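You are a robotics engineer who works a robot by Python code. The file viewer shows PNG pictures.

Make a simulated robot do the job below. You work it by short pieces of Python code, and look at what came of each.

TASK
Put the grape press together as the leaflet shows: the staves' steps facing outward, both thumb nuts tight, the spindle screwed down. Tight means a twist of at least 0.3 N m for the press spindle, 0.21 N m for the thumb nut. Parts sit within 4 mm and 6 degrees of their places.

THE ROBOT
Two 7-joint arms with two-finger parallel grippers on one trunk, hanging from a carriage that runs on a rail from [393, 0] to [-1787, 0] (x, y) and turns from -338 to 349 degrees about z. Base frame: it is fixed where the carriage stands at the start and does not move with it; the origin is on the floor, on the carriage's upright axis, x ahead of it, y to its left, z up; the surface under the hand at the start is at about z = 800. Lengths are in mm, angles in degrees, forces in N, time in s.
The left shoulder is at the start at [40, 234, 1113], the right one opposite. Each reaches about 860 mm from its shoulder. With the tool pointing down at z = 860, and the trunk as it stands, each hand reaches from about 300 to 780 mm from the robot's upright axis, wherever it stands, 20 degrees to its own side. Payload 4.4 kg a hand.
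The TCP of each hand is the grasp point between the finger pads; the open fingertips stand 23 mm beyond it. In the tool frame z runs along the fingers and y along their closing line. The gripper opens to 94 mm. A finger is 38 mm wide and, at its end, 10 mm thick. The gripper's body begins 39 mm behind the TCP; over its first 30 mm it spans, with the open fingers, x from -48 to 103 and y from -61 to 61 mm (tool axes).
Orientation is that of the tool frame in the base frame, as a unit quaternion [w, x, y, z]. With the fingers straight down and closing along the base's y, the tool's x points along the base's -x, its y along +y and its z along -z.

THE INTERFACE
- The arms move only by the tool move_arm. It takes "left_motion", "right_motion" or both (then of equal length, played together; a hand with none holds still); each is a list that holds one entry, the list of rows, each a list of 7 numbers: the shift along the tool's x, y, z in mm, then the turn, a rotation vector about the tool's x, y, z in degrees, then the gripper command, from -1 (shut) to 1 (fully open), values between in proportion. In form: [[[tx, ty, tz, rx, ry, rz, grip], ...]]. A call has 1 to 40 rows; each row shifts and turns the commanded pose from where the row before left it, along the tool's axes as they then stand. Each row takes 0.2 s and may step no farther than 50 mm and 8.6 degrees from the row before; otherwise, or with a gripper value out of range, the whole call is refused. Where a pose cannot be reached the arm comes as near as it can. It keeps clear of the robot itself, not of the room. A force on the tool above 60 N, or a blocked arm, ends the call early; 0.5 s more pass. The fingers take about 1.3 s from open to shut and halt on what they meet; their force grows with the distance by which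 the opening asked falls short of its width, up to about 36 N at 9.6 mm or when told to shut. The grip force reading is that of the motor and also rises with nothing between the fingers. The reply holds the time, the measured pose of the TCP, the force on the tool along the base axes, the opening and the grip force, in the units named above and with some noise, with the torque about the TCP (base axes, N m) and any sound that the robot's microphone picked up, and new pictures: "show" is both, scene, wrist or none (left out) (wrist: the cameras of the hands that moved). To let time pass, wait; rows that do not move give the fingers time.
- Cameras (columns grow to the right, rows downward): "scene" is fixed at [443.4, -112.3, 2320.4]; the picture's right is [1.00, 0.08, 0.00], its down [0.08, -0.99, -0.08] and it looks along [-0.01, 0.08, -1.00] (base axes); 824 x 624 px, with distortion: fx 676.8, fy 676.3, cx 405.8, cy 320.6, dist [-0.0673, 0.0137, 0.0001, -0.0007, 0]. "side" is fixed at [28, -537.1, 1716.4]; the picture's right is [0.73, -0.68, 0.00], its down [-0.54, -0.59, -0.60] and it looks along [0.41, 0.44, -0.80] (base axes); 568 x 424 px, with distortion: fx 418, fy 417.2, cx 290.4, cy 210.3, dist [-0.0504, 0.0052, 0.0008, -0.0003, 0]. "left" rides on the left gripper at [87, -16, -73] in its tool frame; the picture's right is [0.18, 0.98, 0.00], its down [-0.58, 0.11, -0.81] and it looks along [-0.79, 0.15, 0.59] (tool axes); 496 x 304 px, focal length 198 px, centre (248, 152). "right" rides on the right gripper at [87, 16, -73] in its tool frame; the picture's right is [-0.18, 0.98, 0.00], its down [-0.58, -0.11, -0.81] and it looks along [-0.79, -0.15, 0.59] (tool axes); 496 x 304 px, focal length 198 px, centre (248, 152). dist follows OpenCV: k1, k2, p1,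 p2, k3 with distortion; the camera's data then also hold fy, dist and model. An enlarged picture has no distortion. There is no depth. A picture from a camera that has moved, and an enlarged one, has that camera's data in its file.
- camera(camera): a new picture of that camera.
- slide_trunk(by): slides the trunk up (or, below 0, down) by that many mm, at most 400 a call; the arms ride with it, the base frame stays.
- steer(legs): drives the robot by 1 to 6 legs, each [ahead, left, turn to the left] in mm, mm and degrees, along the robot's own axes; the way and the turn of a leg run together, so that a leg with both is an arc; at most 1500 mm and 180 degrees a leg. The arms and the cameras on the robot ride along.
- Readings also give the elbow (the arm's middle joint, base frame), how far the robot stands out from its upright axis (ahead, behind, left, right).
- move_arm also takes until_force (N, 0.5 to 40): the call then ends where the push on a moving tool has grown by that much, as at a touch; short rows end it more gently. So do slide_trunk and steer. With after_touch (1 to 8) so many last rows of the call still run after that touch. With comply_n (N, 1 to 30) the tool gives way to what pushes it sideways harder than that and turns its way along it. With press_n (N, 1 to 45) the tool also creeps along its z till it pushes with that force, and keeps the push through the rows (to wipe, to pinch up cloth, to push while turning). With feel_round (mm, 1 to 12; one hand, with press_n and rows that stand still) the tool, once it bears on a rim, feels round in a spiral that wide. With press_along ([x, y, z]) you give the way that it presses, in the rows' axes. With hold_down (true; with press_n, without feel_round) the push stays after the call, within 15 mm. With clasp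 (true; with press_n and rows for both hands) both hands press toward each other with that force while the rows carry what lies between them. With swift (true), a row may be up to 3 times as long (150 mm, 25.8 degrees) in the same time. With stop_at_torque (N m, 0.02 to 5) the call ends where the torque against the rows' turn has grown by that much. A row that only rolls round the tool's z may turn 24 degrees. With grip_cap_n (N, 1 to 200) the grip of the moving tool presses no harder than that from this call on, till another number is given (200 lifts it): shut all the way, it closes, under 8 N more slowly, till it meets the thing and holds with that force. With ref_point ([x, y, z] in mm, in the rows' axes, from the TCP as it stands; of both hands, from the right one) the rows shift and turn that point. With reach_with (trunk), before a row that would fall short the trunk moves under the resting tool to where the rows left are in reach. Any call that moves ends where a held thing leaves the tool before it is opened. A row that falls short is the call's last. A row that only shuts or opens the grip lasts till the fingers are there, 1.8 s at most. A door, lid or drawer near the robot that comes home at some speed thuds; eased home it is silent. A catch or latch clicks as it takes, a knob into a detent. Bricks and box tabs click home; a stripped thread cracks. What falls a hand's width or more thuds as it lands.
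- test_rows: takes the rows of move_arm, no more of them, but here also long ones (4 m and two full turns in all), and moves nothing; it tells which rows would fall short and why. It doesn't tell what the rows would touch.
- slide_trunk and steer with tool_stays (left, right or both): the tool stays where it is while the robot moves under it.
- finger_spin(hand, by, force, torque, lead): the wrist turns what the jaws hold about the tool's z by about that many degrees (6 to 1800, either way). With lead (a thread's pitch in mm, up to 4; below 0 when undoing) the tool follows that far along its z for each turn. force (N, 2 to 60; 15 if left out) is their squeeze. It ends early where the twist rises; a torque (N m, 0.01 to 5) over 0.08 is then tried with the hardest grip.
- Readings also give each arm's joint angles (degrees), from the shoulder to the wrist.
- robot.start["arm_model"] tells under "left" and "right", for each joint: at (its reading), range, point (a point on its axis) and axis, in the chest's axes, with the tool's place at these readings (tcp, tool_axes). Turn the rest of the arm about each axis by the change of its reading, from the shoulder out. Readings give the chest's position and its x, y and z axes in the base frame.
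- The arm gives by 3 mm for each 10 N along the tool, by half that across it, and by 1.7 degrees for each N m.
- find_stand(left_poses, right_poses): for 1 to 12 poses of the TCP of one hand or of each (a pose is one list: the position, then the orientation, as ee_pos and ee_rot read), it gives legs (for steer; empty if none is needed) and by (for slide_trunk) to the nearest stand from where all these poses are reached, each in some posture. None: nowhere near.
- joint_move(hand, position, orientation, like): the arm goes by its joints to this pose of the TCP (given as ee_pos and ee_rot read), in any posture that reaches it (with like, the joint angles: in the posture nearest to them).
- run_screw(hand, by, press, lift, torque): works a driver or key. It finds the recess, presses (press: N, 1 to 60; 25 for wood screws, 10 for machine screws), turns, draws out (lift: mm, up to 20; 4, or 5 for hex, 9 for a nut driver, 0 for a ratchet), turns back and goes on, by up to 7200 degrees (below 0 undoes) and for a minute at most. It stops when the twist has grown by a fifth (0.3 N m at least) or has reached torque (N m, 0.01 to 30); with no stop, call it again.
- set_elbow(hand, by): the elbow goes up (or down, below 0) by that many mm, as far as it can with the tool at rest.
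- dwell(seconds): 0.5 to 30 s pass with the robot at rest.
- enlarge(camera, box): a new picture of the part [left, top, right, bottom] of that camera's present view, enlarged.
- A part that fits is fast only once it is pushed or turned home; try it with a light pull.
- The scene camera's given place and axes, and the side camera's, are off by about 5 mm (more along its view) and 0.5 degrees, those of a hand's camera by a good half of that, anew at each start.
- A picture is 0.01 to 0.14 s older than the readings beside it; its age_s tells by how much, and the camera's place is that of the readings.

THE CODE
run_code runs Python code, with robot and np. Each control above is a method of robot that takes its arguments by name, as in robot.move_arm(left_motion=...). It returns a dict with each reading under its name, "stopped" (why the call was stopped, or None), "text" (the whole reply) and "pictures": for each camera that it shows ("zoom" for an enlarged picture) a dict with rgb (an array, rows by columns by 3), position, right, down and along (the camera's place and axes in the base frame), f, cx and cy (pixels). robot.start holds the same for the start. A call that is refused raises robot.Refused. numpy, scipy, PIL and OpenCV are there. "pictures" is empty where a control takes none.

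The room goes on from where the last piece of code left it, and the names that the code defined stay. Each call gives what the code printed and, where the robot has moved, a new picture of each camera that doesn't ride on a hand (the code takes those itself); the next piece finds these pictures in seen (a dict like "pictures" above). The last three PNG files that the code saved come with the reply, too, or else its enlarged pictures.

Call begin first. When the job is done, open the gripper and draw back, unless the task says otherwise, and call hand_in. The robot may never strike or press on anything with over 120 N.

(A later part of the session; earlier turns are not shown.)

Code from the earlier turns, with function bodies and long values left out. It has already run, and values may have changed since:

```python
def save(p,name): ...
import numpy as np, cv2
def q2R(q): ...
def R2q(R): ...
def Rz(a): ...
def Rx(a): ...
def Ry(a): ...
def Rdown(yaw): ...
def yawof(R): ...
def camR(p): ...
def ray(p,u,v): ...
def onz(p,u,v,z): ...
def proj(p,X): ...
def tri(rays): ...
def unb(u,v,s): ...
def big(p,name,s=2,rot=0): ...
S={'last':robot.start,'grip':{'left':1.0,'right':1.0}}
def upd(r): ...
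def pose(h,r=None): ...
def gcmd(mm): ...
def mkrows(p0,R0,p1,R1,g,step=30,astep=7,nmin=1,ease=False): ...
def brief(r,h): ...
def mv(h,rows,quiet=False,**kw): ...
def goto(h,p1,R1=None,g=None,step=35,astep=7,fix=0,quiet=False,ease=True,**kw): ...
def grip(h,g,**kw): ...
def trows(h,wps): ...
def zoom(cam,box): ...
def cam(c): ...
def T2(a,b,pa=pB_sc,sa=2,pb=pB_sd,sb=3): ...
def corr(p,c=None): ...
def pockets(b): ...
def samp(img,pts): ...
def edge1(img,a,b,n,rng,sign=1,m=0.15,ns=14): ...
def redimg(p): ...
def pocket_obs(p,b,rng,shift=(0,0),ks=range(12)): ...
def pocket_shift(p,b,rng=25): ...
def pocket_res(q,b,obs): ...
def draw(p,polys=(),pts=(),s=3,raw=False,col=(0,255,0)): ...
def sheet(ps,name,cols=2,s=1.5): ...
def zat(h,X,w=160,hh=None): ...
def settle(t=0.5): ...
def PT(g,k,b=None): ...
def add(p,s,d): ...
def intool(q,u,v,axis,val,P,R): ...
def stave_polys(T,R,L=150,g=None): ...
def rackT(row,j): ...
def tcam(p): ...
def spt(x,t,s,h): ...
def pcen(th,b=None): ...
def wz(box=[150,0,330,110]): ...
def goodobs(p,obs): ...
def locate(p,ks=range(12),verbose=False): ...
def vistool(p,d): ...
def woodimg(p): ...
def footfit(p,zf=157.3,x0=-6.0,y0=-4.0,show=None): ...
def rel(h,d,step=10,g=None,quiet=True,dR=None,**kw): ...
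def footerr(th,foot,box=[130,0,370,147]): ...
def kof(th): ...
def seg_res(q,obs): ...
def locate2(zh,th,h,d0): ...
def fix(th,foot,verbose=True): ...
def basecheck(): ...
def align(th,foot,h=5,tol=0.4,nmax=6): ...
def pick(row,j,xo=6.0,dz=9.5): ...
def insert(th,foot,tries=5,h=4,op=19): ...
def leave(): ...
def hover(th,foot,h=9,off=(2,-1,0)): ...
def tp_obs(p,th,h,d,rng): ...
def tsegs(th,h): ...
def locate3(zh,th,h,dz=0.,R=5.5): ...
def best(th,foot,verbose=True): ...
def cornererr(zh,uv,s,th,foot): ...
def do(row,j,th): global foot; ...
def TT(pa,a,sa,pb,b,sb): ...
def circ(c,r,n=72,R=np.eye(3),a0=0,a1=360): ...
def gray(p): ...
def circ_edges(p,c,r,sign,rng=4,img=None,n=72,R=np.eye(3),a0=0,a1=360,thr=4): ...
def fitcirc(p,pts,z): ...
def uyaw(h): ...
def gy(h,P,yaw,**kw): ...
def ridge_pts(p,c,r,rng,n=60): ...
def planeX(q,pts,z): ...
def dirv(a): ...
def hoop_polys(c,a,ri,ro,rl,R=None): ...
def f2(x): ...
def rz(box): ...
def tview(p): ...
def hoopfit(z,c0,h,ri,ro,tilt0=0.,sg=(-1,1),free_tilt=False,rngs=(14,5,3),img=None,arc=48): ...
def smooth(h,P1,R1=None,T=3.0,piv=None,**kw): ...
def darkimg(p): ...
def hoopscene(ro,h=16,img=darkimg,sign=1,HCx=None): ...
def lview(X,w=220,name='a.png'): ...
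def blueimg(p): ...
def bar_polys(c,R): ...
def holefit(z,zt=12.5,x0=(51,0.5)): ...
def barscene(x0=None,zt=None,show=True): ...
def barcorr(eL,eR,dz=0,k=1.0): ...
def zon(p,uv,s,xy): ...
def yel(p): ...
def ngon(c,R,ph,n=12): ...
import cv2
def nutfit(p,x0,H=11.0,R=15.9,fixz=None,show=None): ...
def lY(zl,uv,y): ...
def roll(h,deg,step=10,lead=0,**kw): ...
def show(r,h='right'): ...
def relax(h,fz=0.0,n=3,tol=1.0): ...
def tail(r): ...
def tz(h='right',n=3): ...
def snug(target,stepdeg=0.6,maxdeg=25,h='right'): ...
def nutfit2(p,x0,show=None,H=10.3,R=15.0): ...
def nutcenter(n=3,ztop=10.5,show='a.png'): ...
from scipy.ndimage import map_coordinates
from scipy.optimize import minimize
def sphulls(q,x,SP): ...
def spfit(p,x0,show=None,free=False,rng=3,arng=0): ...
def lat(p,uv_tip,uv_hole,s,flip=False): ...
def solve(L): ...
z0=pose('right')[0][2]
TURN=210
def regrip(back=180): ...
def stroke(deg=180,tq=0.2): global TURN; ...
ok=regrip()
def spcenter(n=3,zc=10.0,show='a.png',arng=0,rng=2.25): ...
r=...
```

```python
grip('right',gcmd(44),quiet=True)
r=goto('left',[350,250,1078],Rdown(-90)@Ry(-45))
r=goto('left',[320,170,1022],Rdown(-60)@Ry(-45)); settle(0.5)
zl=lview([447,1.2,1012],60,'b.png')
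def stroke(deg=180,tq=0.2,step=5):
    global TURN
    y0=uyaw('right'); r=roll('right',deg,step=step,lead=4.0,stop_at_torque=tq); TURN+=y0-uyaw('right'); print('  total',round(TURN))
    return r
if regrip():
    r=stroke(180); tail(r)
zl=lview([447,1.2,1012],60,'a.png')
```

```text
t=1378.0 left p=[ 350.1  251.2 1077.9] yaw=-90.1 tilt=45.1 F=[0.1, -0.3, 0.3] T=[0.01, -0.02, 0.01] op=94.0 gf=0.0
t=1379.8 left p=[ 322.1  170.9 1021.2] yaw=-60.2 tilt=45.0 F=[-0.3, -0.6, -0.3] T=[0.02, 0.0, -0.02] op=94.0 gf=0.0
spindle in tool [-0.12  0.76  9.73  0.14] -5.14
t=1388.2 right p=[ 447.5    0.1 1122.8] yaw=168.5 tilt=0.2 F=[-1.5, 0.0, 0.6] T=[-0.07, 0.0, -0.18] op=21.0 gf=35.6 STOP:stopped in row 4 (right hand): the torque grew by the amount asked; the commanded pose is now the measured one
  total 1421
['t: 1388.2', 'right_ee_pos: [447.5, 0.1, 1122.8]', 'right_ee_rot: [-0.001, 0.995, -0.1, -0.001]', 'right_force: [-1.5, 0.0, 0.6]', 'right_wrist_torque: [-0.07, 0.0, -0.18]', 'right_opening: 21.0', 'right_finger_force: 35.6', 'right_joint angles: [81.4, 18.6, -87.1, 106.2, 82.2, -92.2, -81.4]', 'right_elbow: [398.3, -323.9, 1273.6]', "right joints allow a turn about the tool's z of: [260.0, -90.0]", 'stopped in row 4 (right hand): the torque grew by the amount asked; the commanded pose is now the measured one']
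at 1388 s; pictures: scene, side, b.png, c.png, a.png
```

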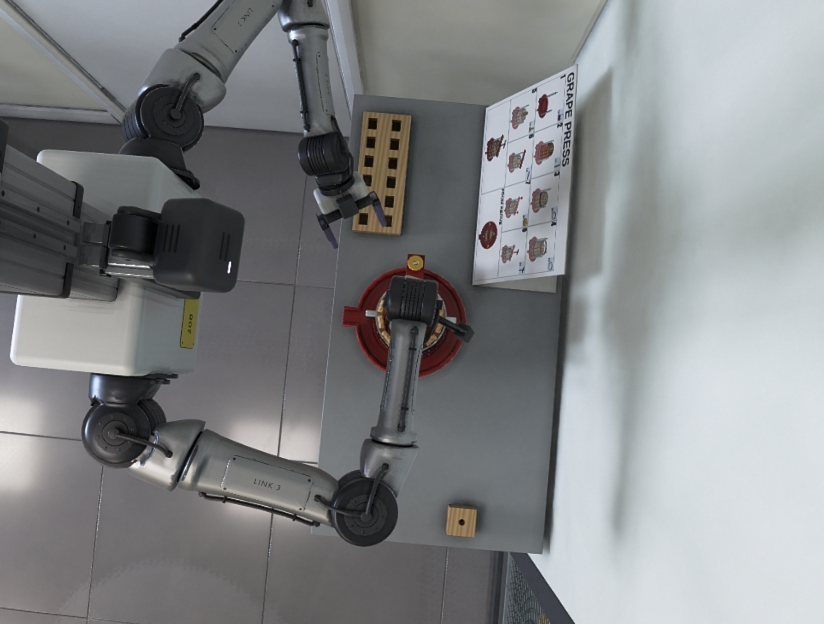

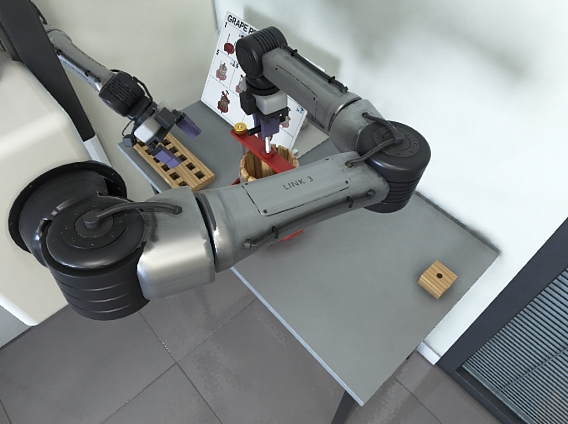

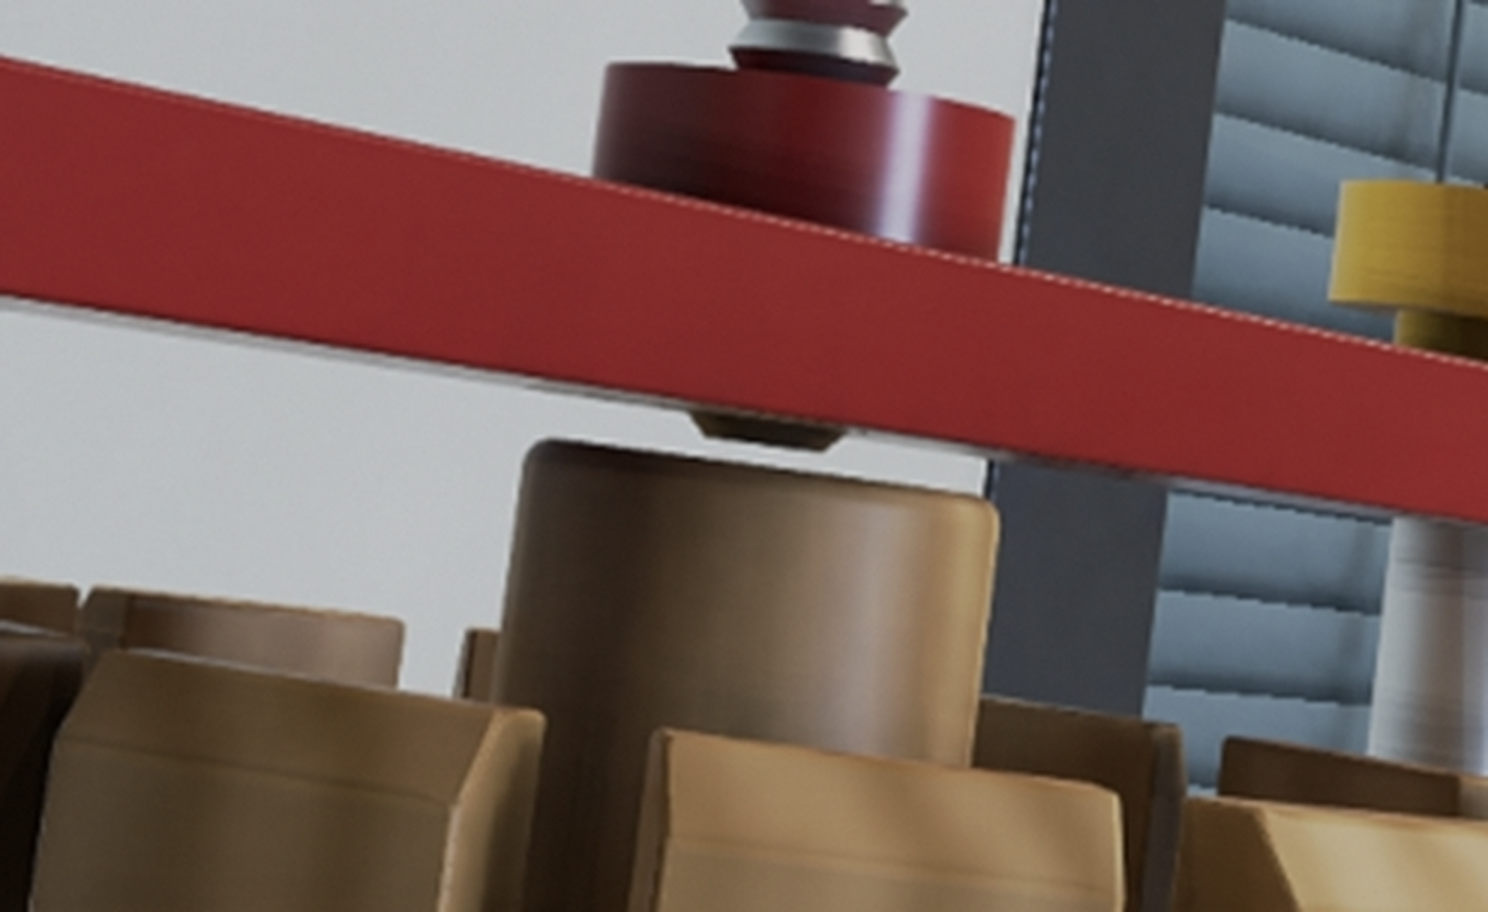

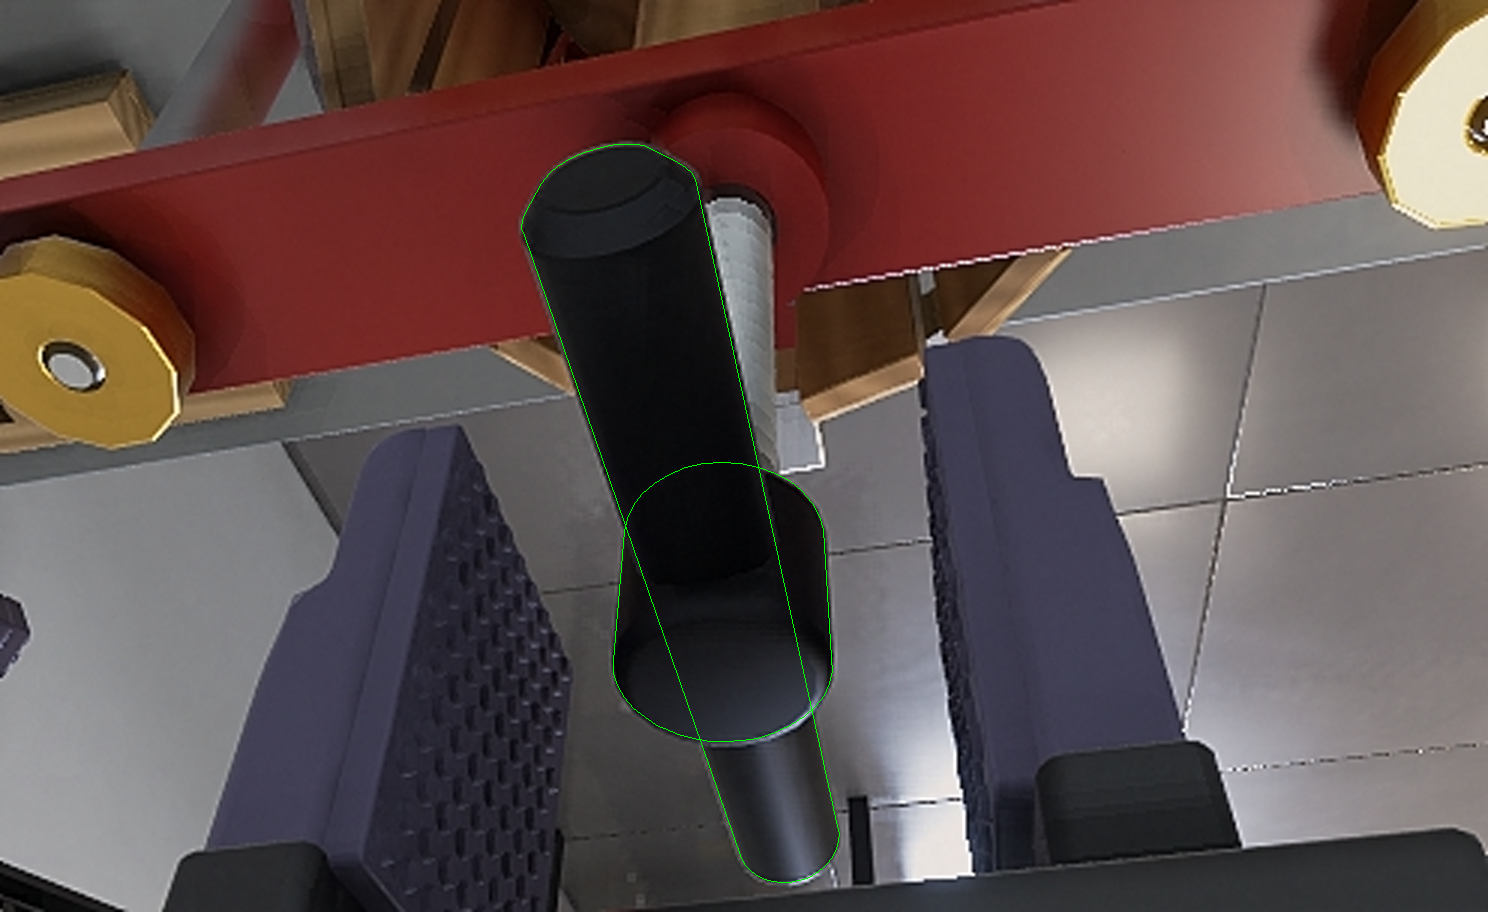

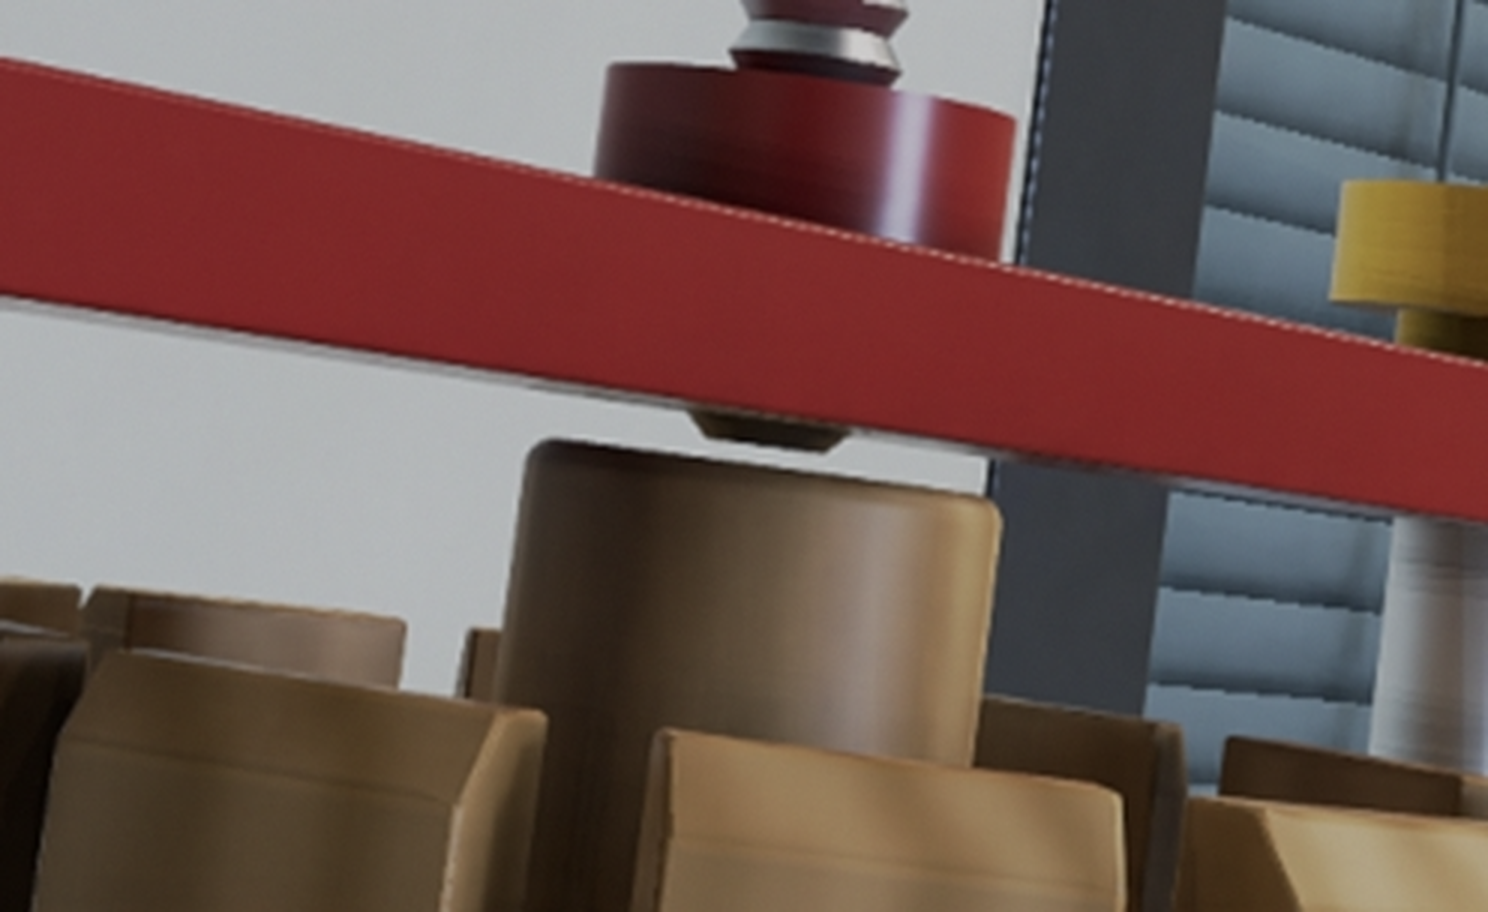

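```python
print(tz(n=3))
for k in range(8):
    y0=uyaw('right'); r=roll('right',8,step=2,lead=4.0,stop_at_torque=0.45,quiet=True); TURN+=y0-uyaw('right')
    print(round(TURN,1),r['right_wrist_torque'],r['right_force'],r['right_opening'],r['stopped'],[l for l in r['text'].split('\n') if 'sound' in l or 'heard' in l])
    if r['stopped'] or r['right_wrist_torque'][2]>0.4: break
x=spcenter(1,show='c.png',arng=14,rng=0.75)
zl=lview([447,1.2,1012],60,'a.png')
```

```text
-0.22999999999999998
1428.2 [-0.02, 0.01, 0.24] [0.4, 0.0, -1.2] 21.0 None []
1435.8 [0.0, 0.0, 0.38] [-2.8, -0.2, 1.4] 21.0 None []
1443.5 [0.01, -0.04, 0.5] [-1.9, -1.4, 0.6] 21.0 None []
spindle in tool [  0.15   0.79   9.73 -10.32] -3.62
doubtful fit
at 1393 s; pictures: scene, side, c.png, a.png
```

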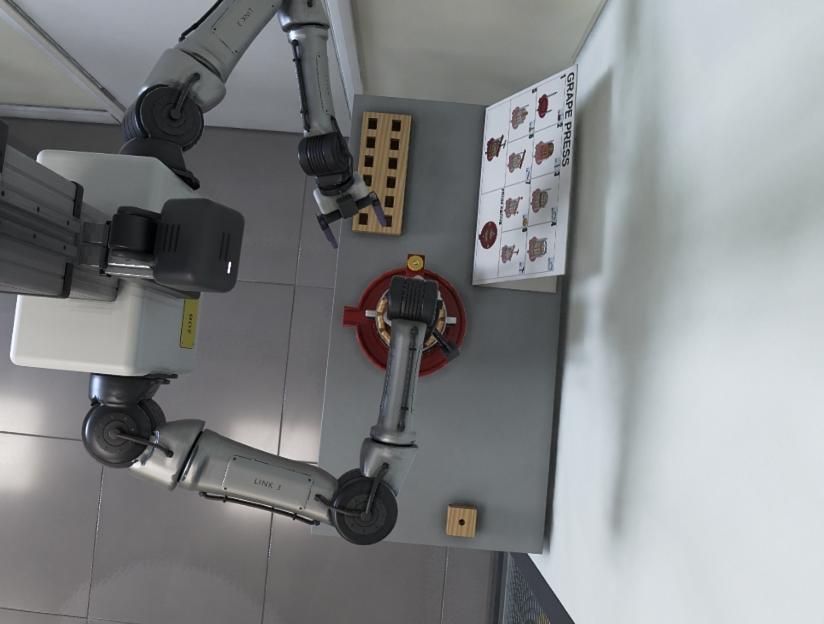

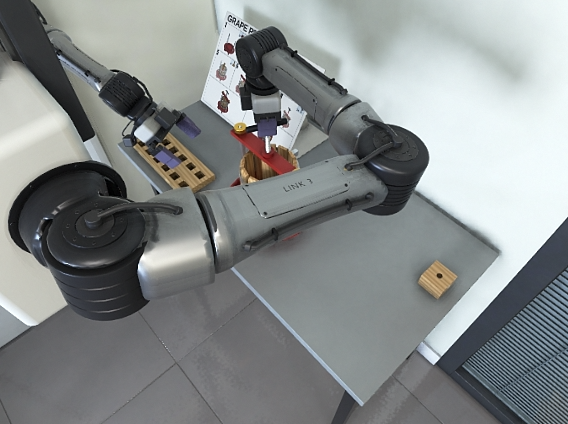

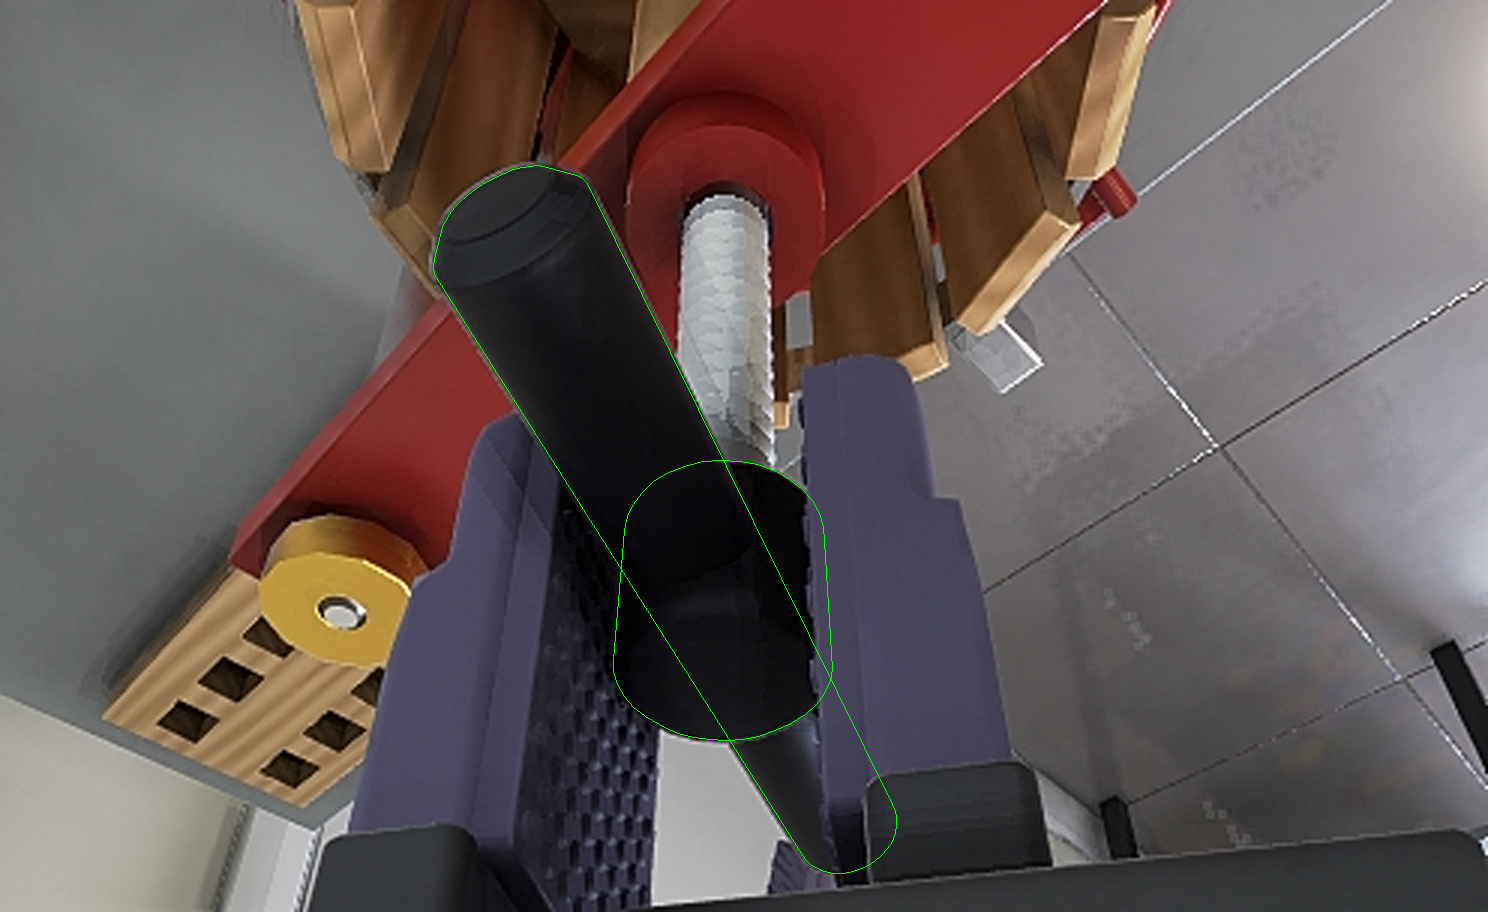

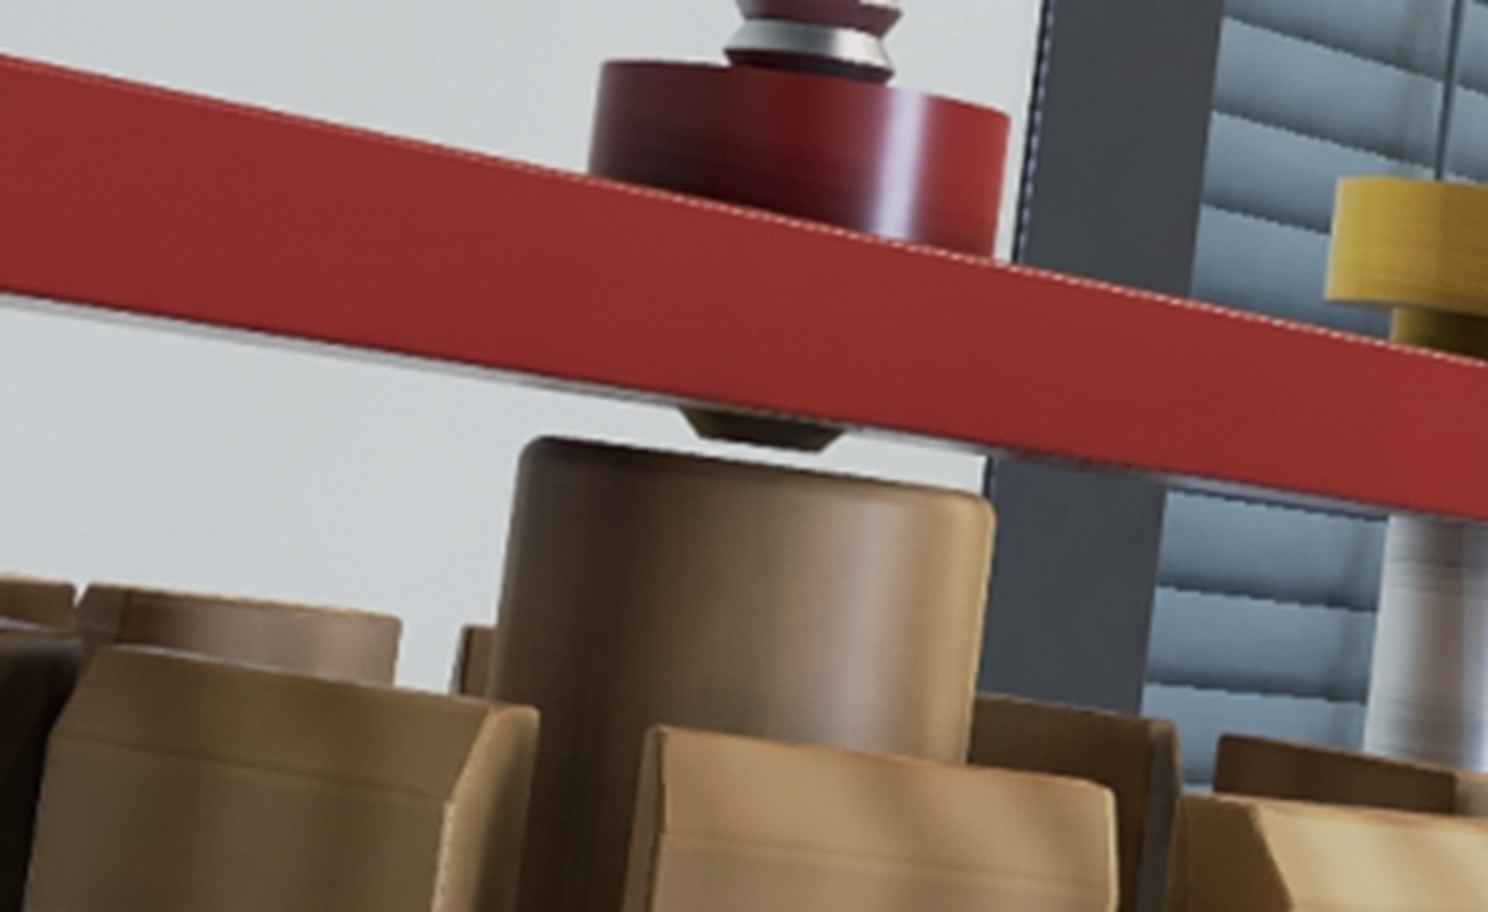

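```python
print(tz(n=2))
r=grip('right',gcmd(44)); settle(0.5)
r=roll('right',-10.3,step=5,quiet=True); settle(0.5)
x0=spcenter(2,show='c.png',arng=4,rng=0.75); a0=uyaw('right')-x0[3]; print('handle azimuth',a0)
r=grip('right',-1.0)
r=roll('right',16,step=1.2,stop_at_torque=0.45); tail(r)
r=grip('right',gcmd(44)); settle(0.5)
x1=spcenter(1,show='c.png',arng=14,rng=0.75); a1=uyaw('right')-x1[3]; print('handle azimuth',a1,'turned',a0-a1)
```

```text
0.48
t=1395.1 right p=[ 447.8    0.  1122.7] yaw=145.1 tilt=0.1 F=[0.5, -0.5, -0.3] T=[-0.01, 0.02, 0.0] op=43.7 gf=0.0
spindle in tool [ 0.04  0.72  9.66 -1.01] -5.68
handle azimuth 156.1864503728379
t=1398.0 right p=[ 447.6    0.1 1122.5] yaw=155.0 tilt=0.1 F=[0.1, -1.5, -0.7] T=[0.01, 0.0, -0.01] op=20.8 gf=36.1
t=1401.4 right p=[ 447.6    0.1 1122.6] yaw=145.7 tilt=0.1 F=[-0.5, 0.1, -0.4] T=[0.01, 0.01, -0.05] op=20.8 gf=36.2 STOP:stopped in row 10 (right hand): the torque grew by the amount asked; the commanded pose is now the measured one
['t: 1401.4', 'right_ee_pos: [447.6, 0.1, 1122.6]', 'right_ee_rot: [0.0, 0.955, -0.295, -0.001]', 'right_force: [-0.5, 0.1, -0.4]', 'right_wrist_torque: [0.01, 0.01, -0.05]', 'right_opening: 20.8', 'right_finger_force: 36.2', 'right_joint angles: [80.0, 18.5, -85.6, 106.1, 81.3, -93.7, -58.7]', 'right_elbow: [400.8, -325.7, 1268.0]', "right joints allow a turn about the tool's z of: [230.0, -110.0]", 'stopped in row 10 (right hand): the torque grew by the amount asked; the commanded pose is now the measured one']
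t=1402.1 right p=[ 447.6    0.1 1122.5] yaw=146.0 tilt=0.2 F=[-0.5, 0.2, 0.6] T=[-0.03, -0.02, -0.03] op=44.0 gf=0.0
spindle in tool [ 0.04  0.66  9.64 -9.75] -5.85
handle azimuth 155.7806874996169 turned 0.40576287322099347
at 1403 s; pictures: scene, side, c.png
```

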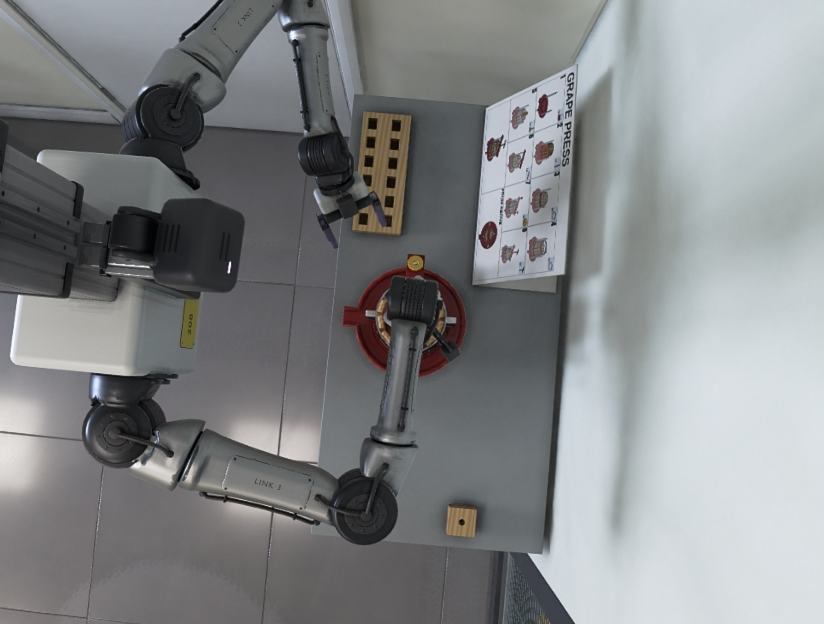

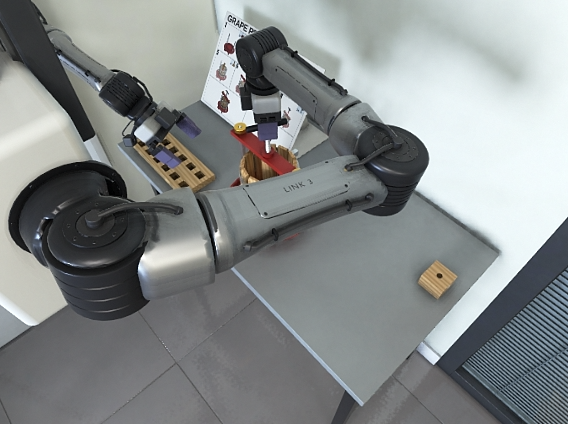

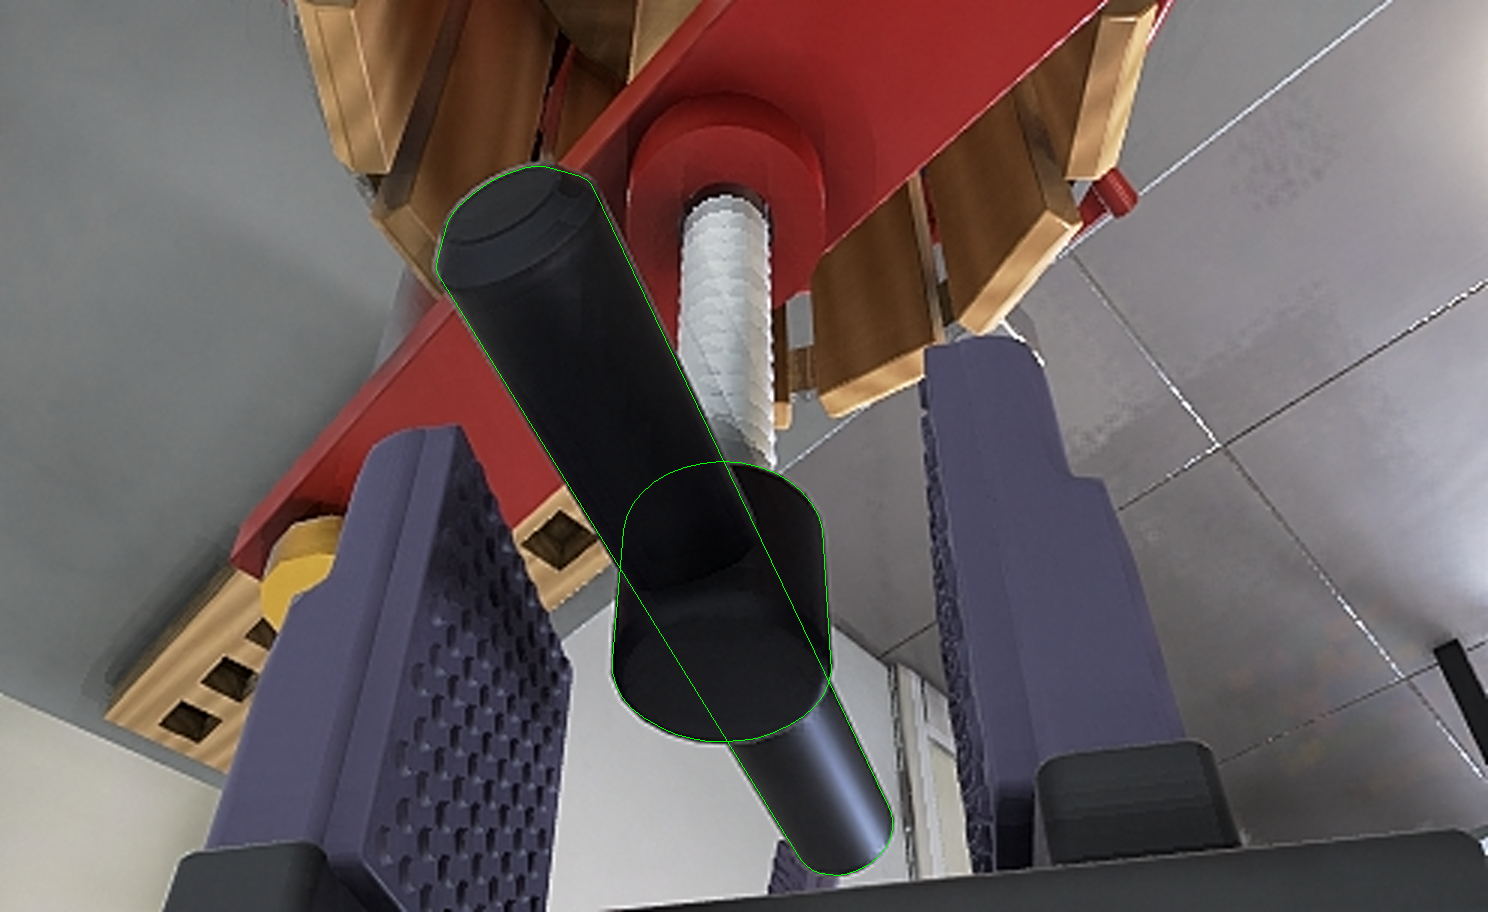

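```python
r=mv('right',[[0,0,-10,0,0,0,S['grip']['right']]]*6)
r=gy('right',[450,-200,1190],90,g=1.0)
r=goto('right',[400,-380,1150],90)
r=goto('left',[310,230,960],Rdown(-60)@Ry(-45)); settle(0.5)
zl=lview([447,1.2,960],420,'a.png')
z1=zat('side',[447,0,960],200); big(z1,'b.png',2)
z2=zat('scene',[447,0,1020],200); big(z2,'c.png',1.5)
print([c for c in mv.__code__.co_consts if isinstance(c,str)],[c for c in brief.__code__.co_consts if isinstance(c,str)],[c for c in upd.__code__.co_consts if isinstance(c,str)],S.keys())
```

```text
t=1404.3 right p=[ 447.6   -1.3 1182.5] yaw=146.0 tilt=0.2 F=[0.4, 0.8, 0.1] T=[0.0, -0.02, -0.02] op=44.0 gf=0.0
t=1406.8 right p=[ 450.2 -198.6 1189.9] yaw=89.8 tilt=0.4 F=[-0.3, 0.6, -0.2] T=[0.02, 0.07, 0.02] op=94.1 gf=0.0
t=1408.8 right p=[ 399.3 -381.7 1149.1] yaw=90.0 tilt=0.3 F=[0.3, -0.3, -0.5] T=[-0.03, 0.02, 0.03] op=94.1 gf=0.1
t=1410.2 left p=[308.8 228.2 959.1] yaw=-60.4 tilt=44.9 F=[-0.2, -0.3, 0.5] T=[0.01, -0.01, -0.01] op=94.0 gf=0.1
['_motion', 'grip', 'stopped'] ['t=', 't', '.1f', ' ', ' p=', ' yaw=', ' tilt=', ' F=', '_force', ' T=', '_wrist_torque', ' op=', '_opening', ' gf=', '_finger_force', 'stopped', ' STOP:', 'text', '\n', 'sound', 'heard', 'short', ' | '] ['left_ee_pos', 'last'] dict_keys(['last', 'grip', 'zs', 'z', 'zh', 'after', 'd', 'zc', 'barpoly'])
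at 1411 s; pictures: scene, side, a.png, b.png, c.png
```

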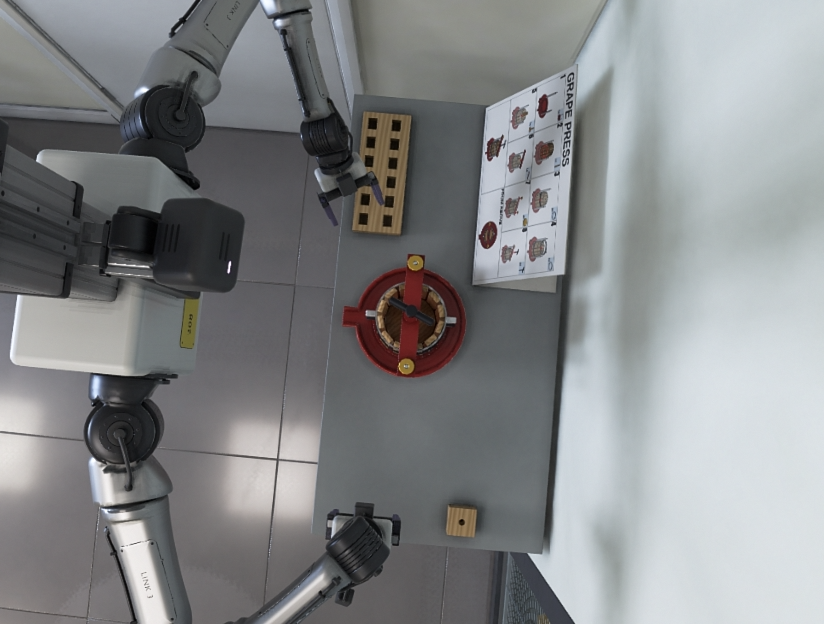

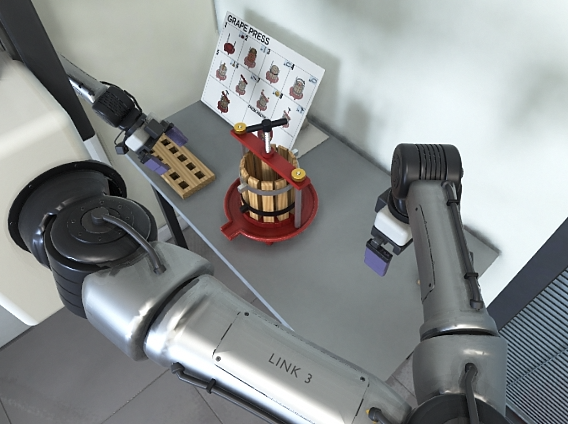

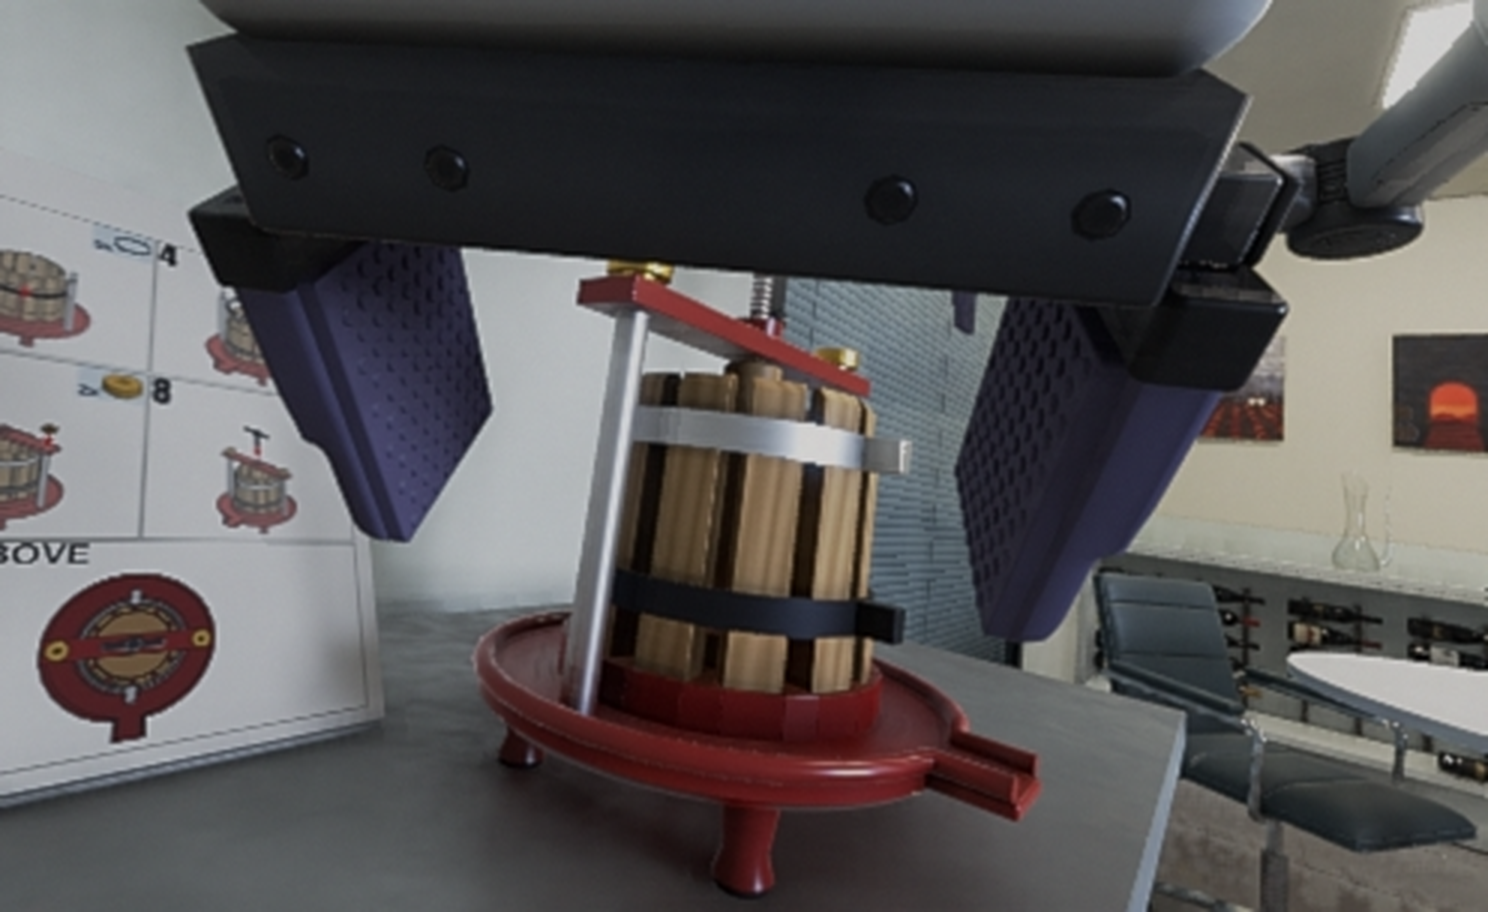

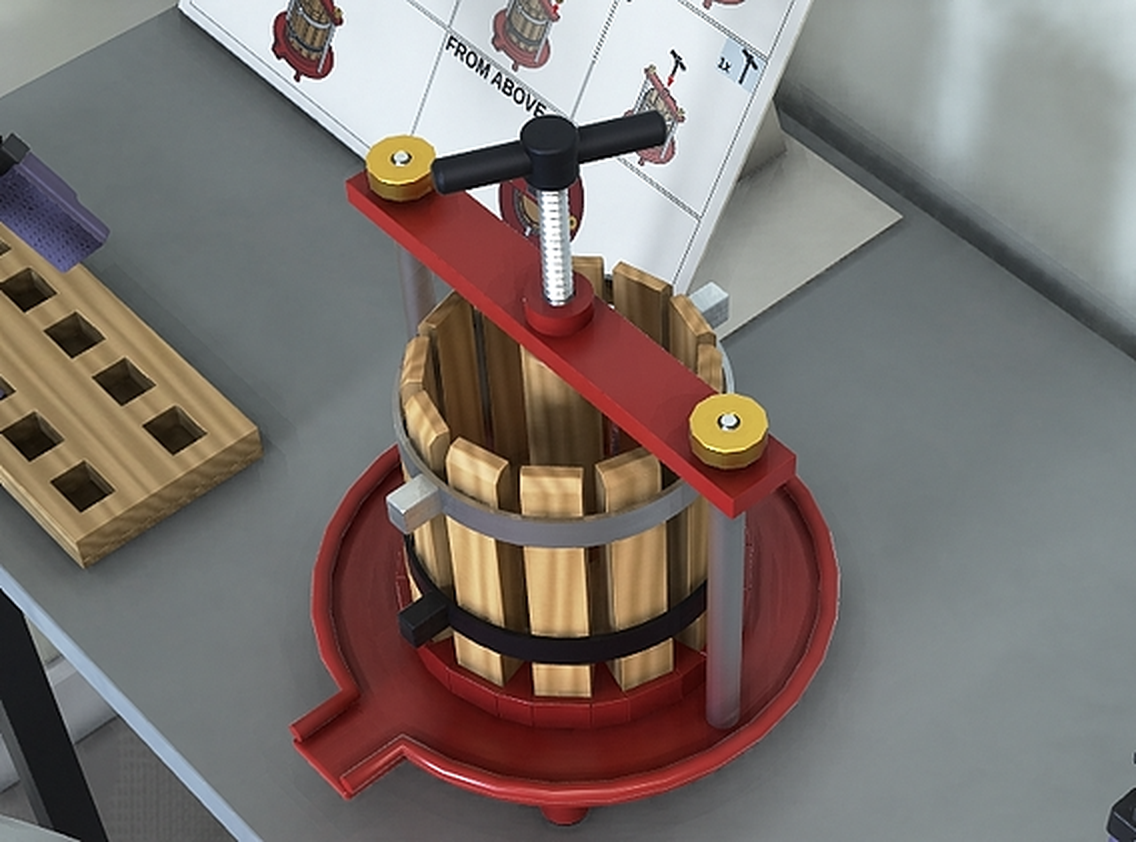

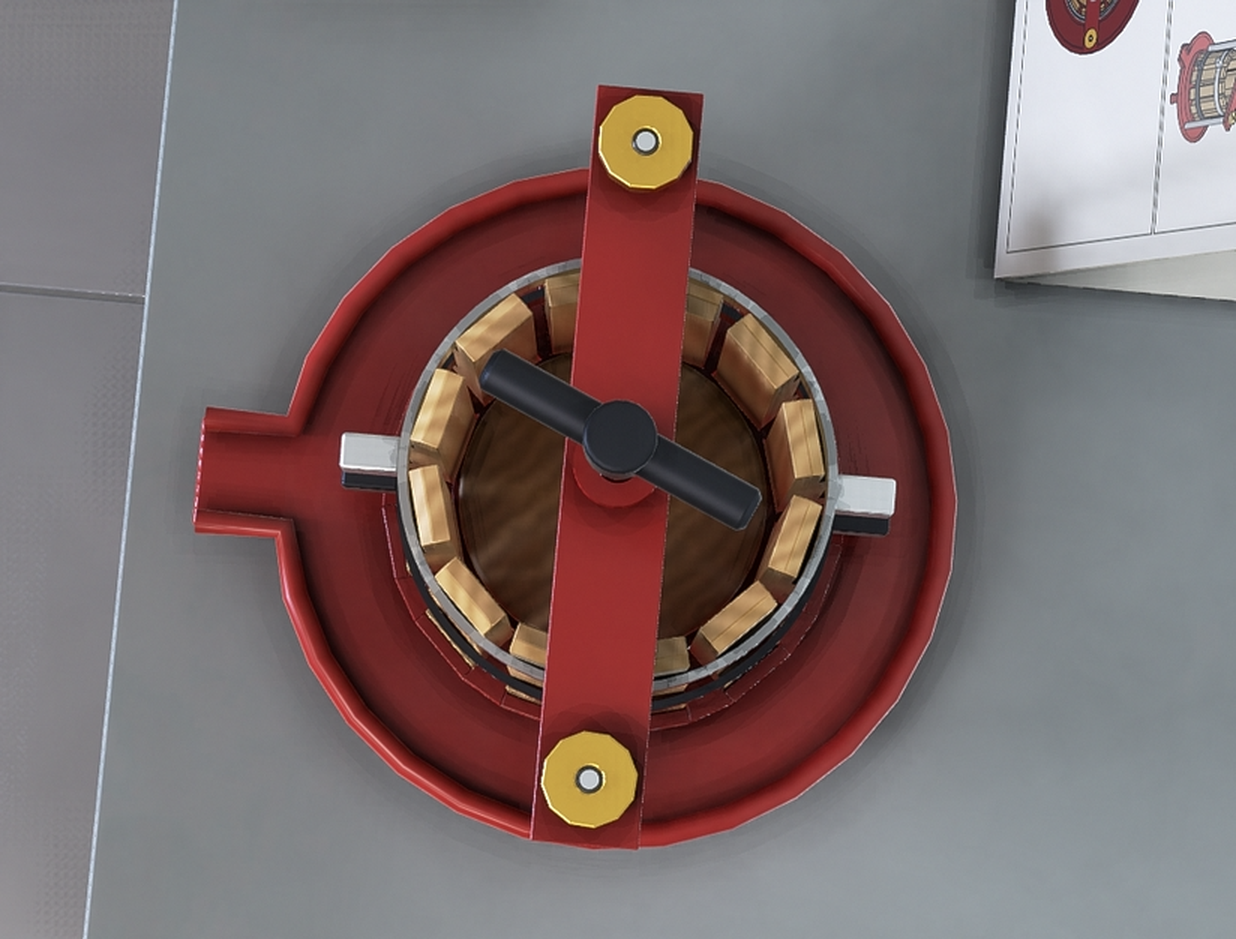

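```python
r=goto('left',[310,280,1100],Rdown(-75)@Ry(-25))
r=goto('left',[330,380,1150],-90)
settle(3)
ims=[]
for c,ph0 in (([447.1,101.4,1041.3],15.5),([447.1,-98.4,1041.3],10.8)):
    z=zat('scene',c,40); q=corr(z); Y=cv2.GaussianBlur(z['rgb'][...,1].astype(np.float32),(0,0),1.0)
    def sc(x):
        h=np.array(proj(q,ngon([x[0],x[1],c[2]],x[2],x[3]))); A=h[:-1]; D=h[1:]-A; t=np.linspace(.05,.95,12)[:,None,None]; P=A+D*t; n=np.c_[D[:,1],-D[:,0]]; n/=np.linalg.norm(n,axis=1)[:,None]
        f=lambda Q: map_coordinates(Y,[Q[...,1],Q[...,0]],order=1); return -np.abs(f(P+1.5*n)-f(P-1.5*n)).mean()
    b=min((minimize(sc,[c[0],c[1],14.8,p],method='Nelder-Mead',options=dict(initial_simplex=np.r_[[[c[0],c[1],14.8,p]],np.array([c[0],c[1],14.8,p])+np.diag([.3,.3,.2,4])])) for p in(0,10,20)),key=lambda s:s.fun)
    print('corner direction now',round(b.x[3]%30,1),'after tightening',ph0,b.x[:3])
za=zoom('side',[205,85,255,122]); big(za,'a.png',2)
z1=zat('side',[447,0,990],190); big(z1,'b.png',2)
print(S['last']['left_opening'],S['last']['right_opening'],S['last']['left_ee_pos'],S['last']['right_ee_pos'])
```

```text
t=1412.6 left p=[ 309.7  281.5 1100.7] yaw=-74.9 tilt=25.1 F=[0.0, 0.4, 0.2] T=[-0.02, -0.01, -0.02] op=94.0 gf=0.1
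t=1414.5 left p=[ 329.2  380.4 1150.3] yaw=-89.8 tilt=0.6 F=[-0.1, 0.0, -0.4] T=[-0.04, 0.01, -0.02] op=94.0 gf=0.1
corner direction now 16.4 after tightening 15.5 [446.97 101.27  15.01]
corner direction now 10.9 after tightening 10.8 [446.92 -98.57  15.  ]
94.0 94.1 [329.2, 379.9, 1150.2] [399.5, -381.3, 1149.1]
at 1417 s; pictures: scene, side, a.png, b.png
```

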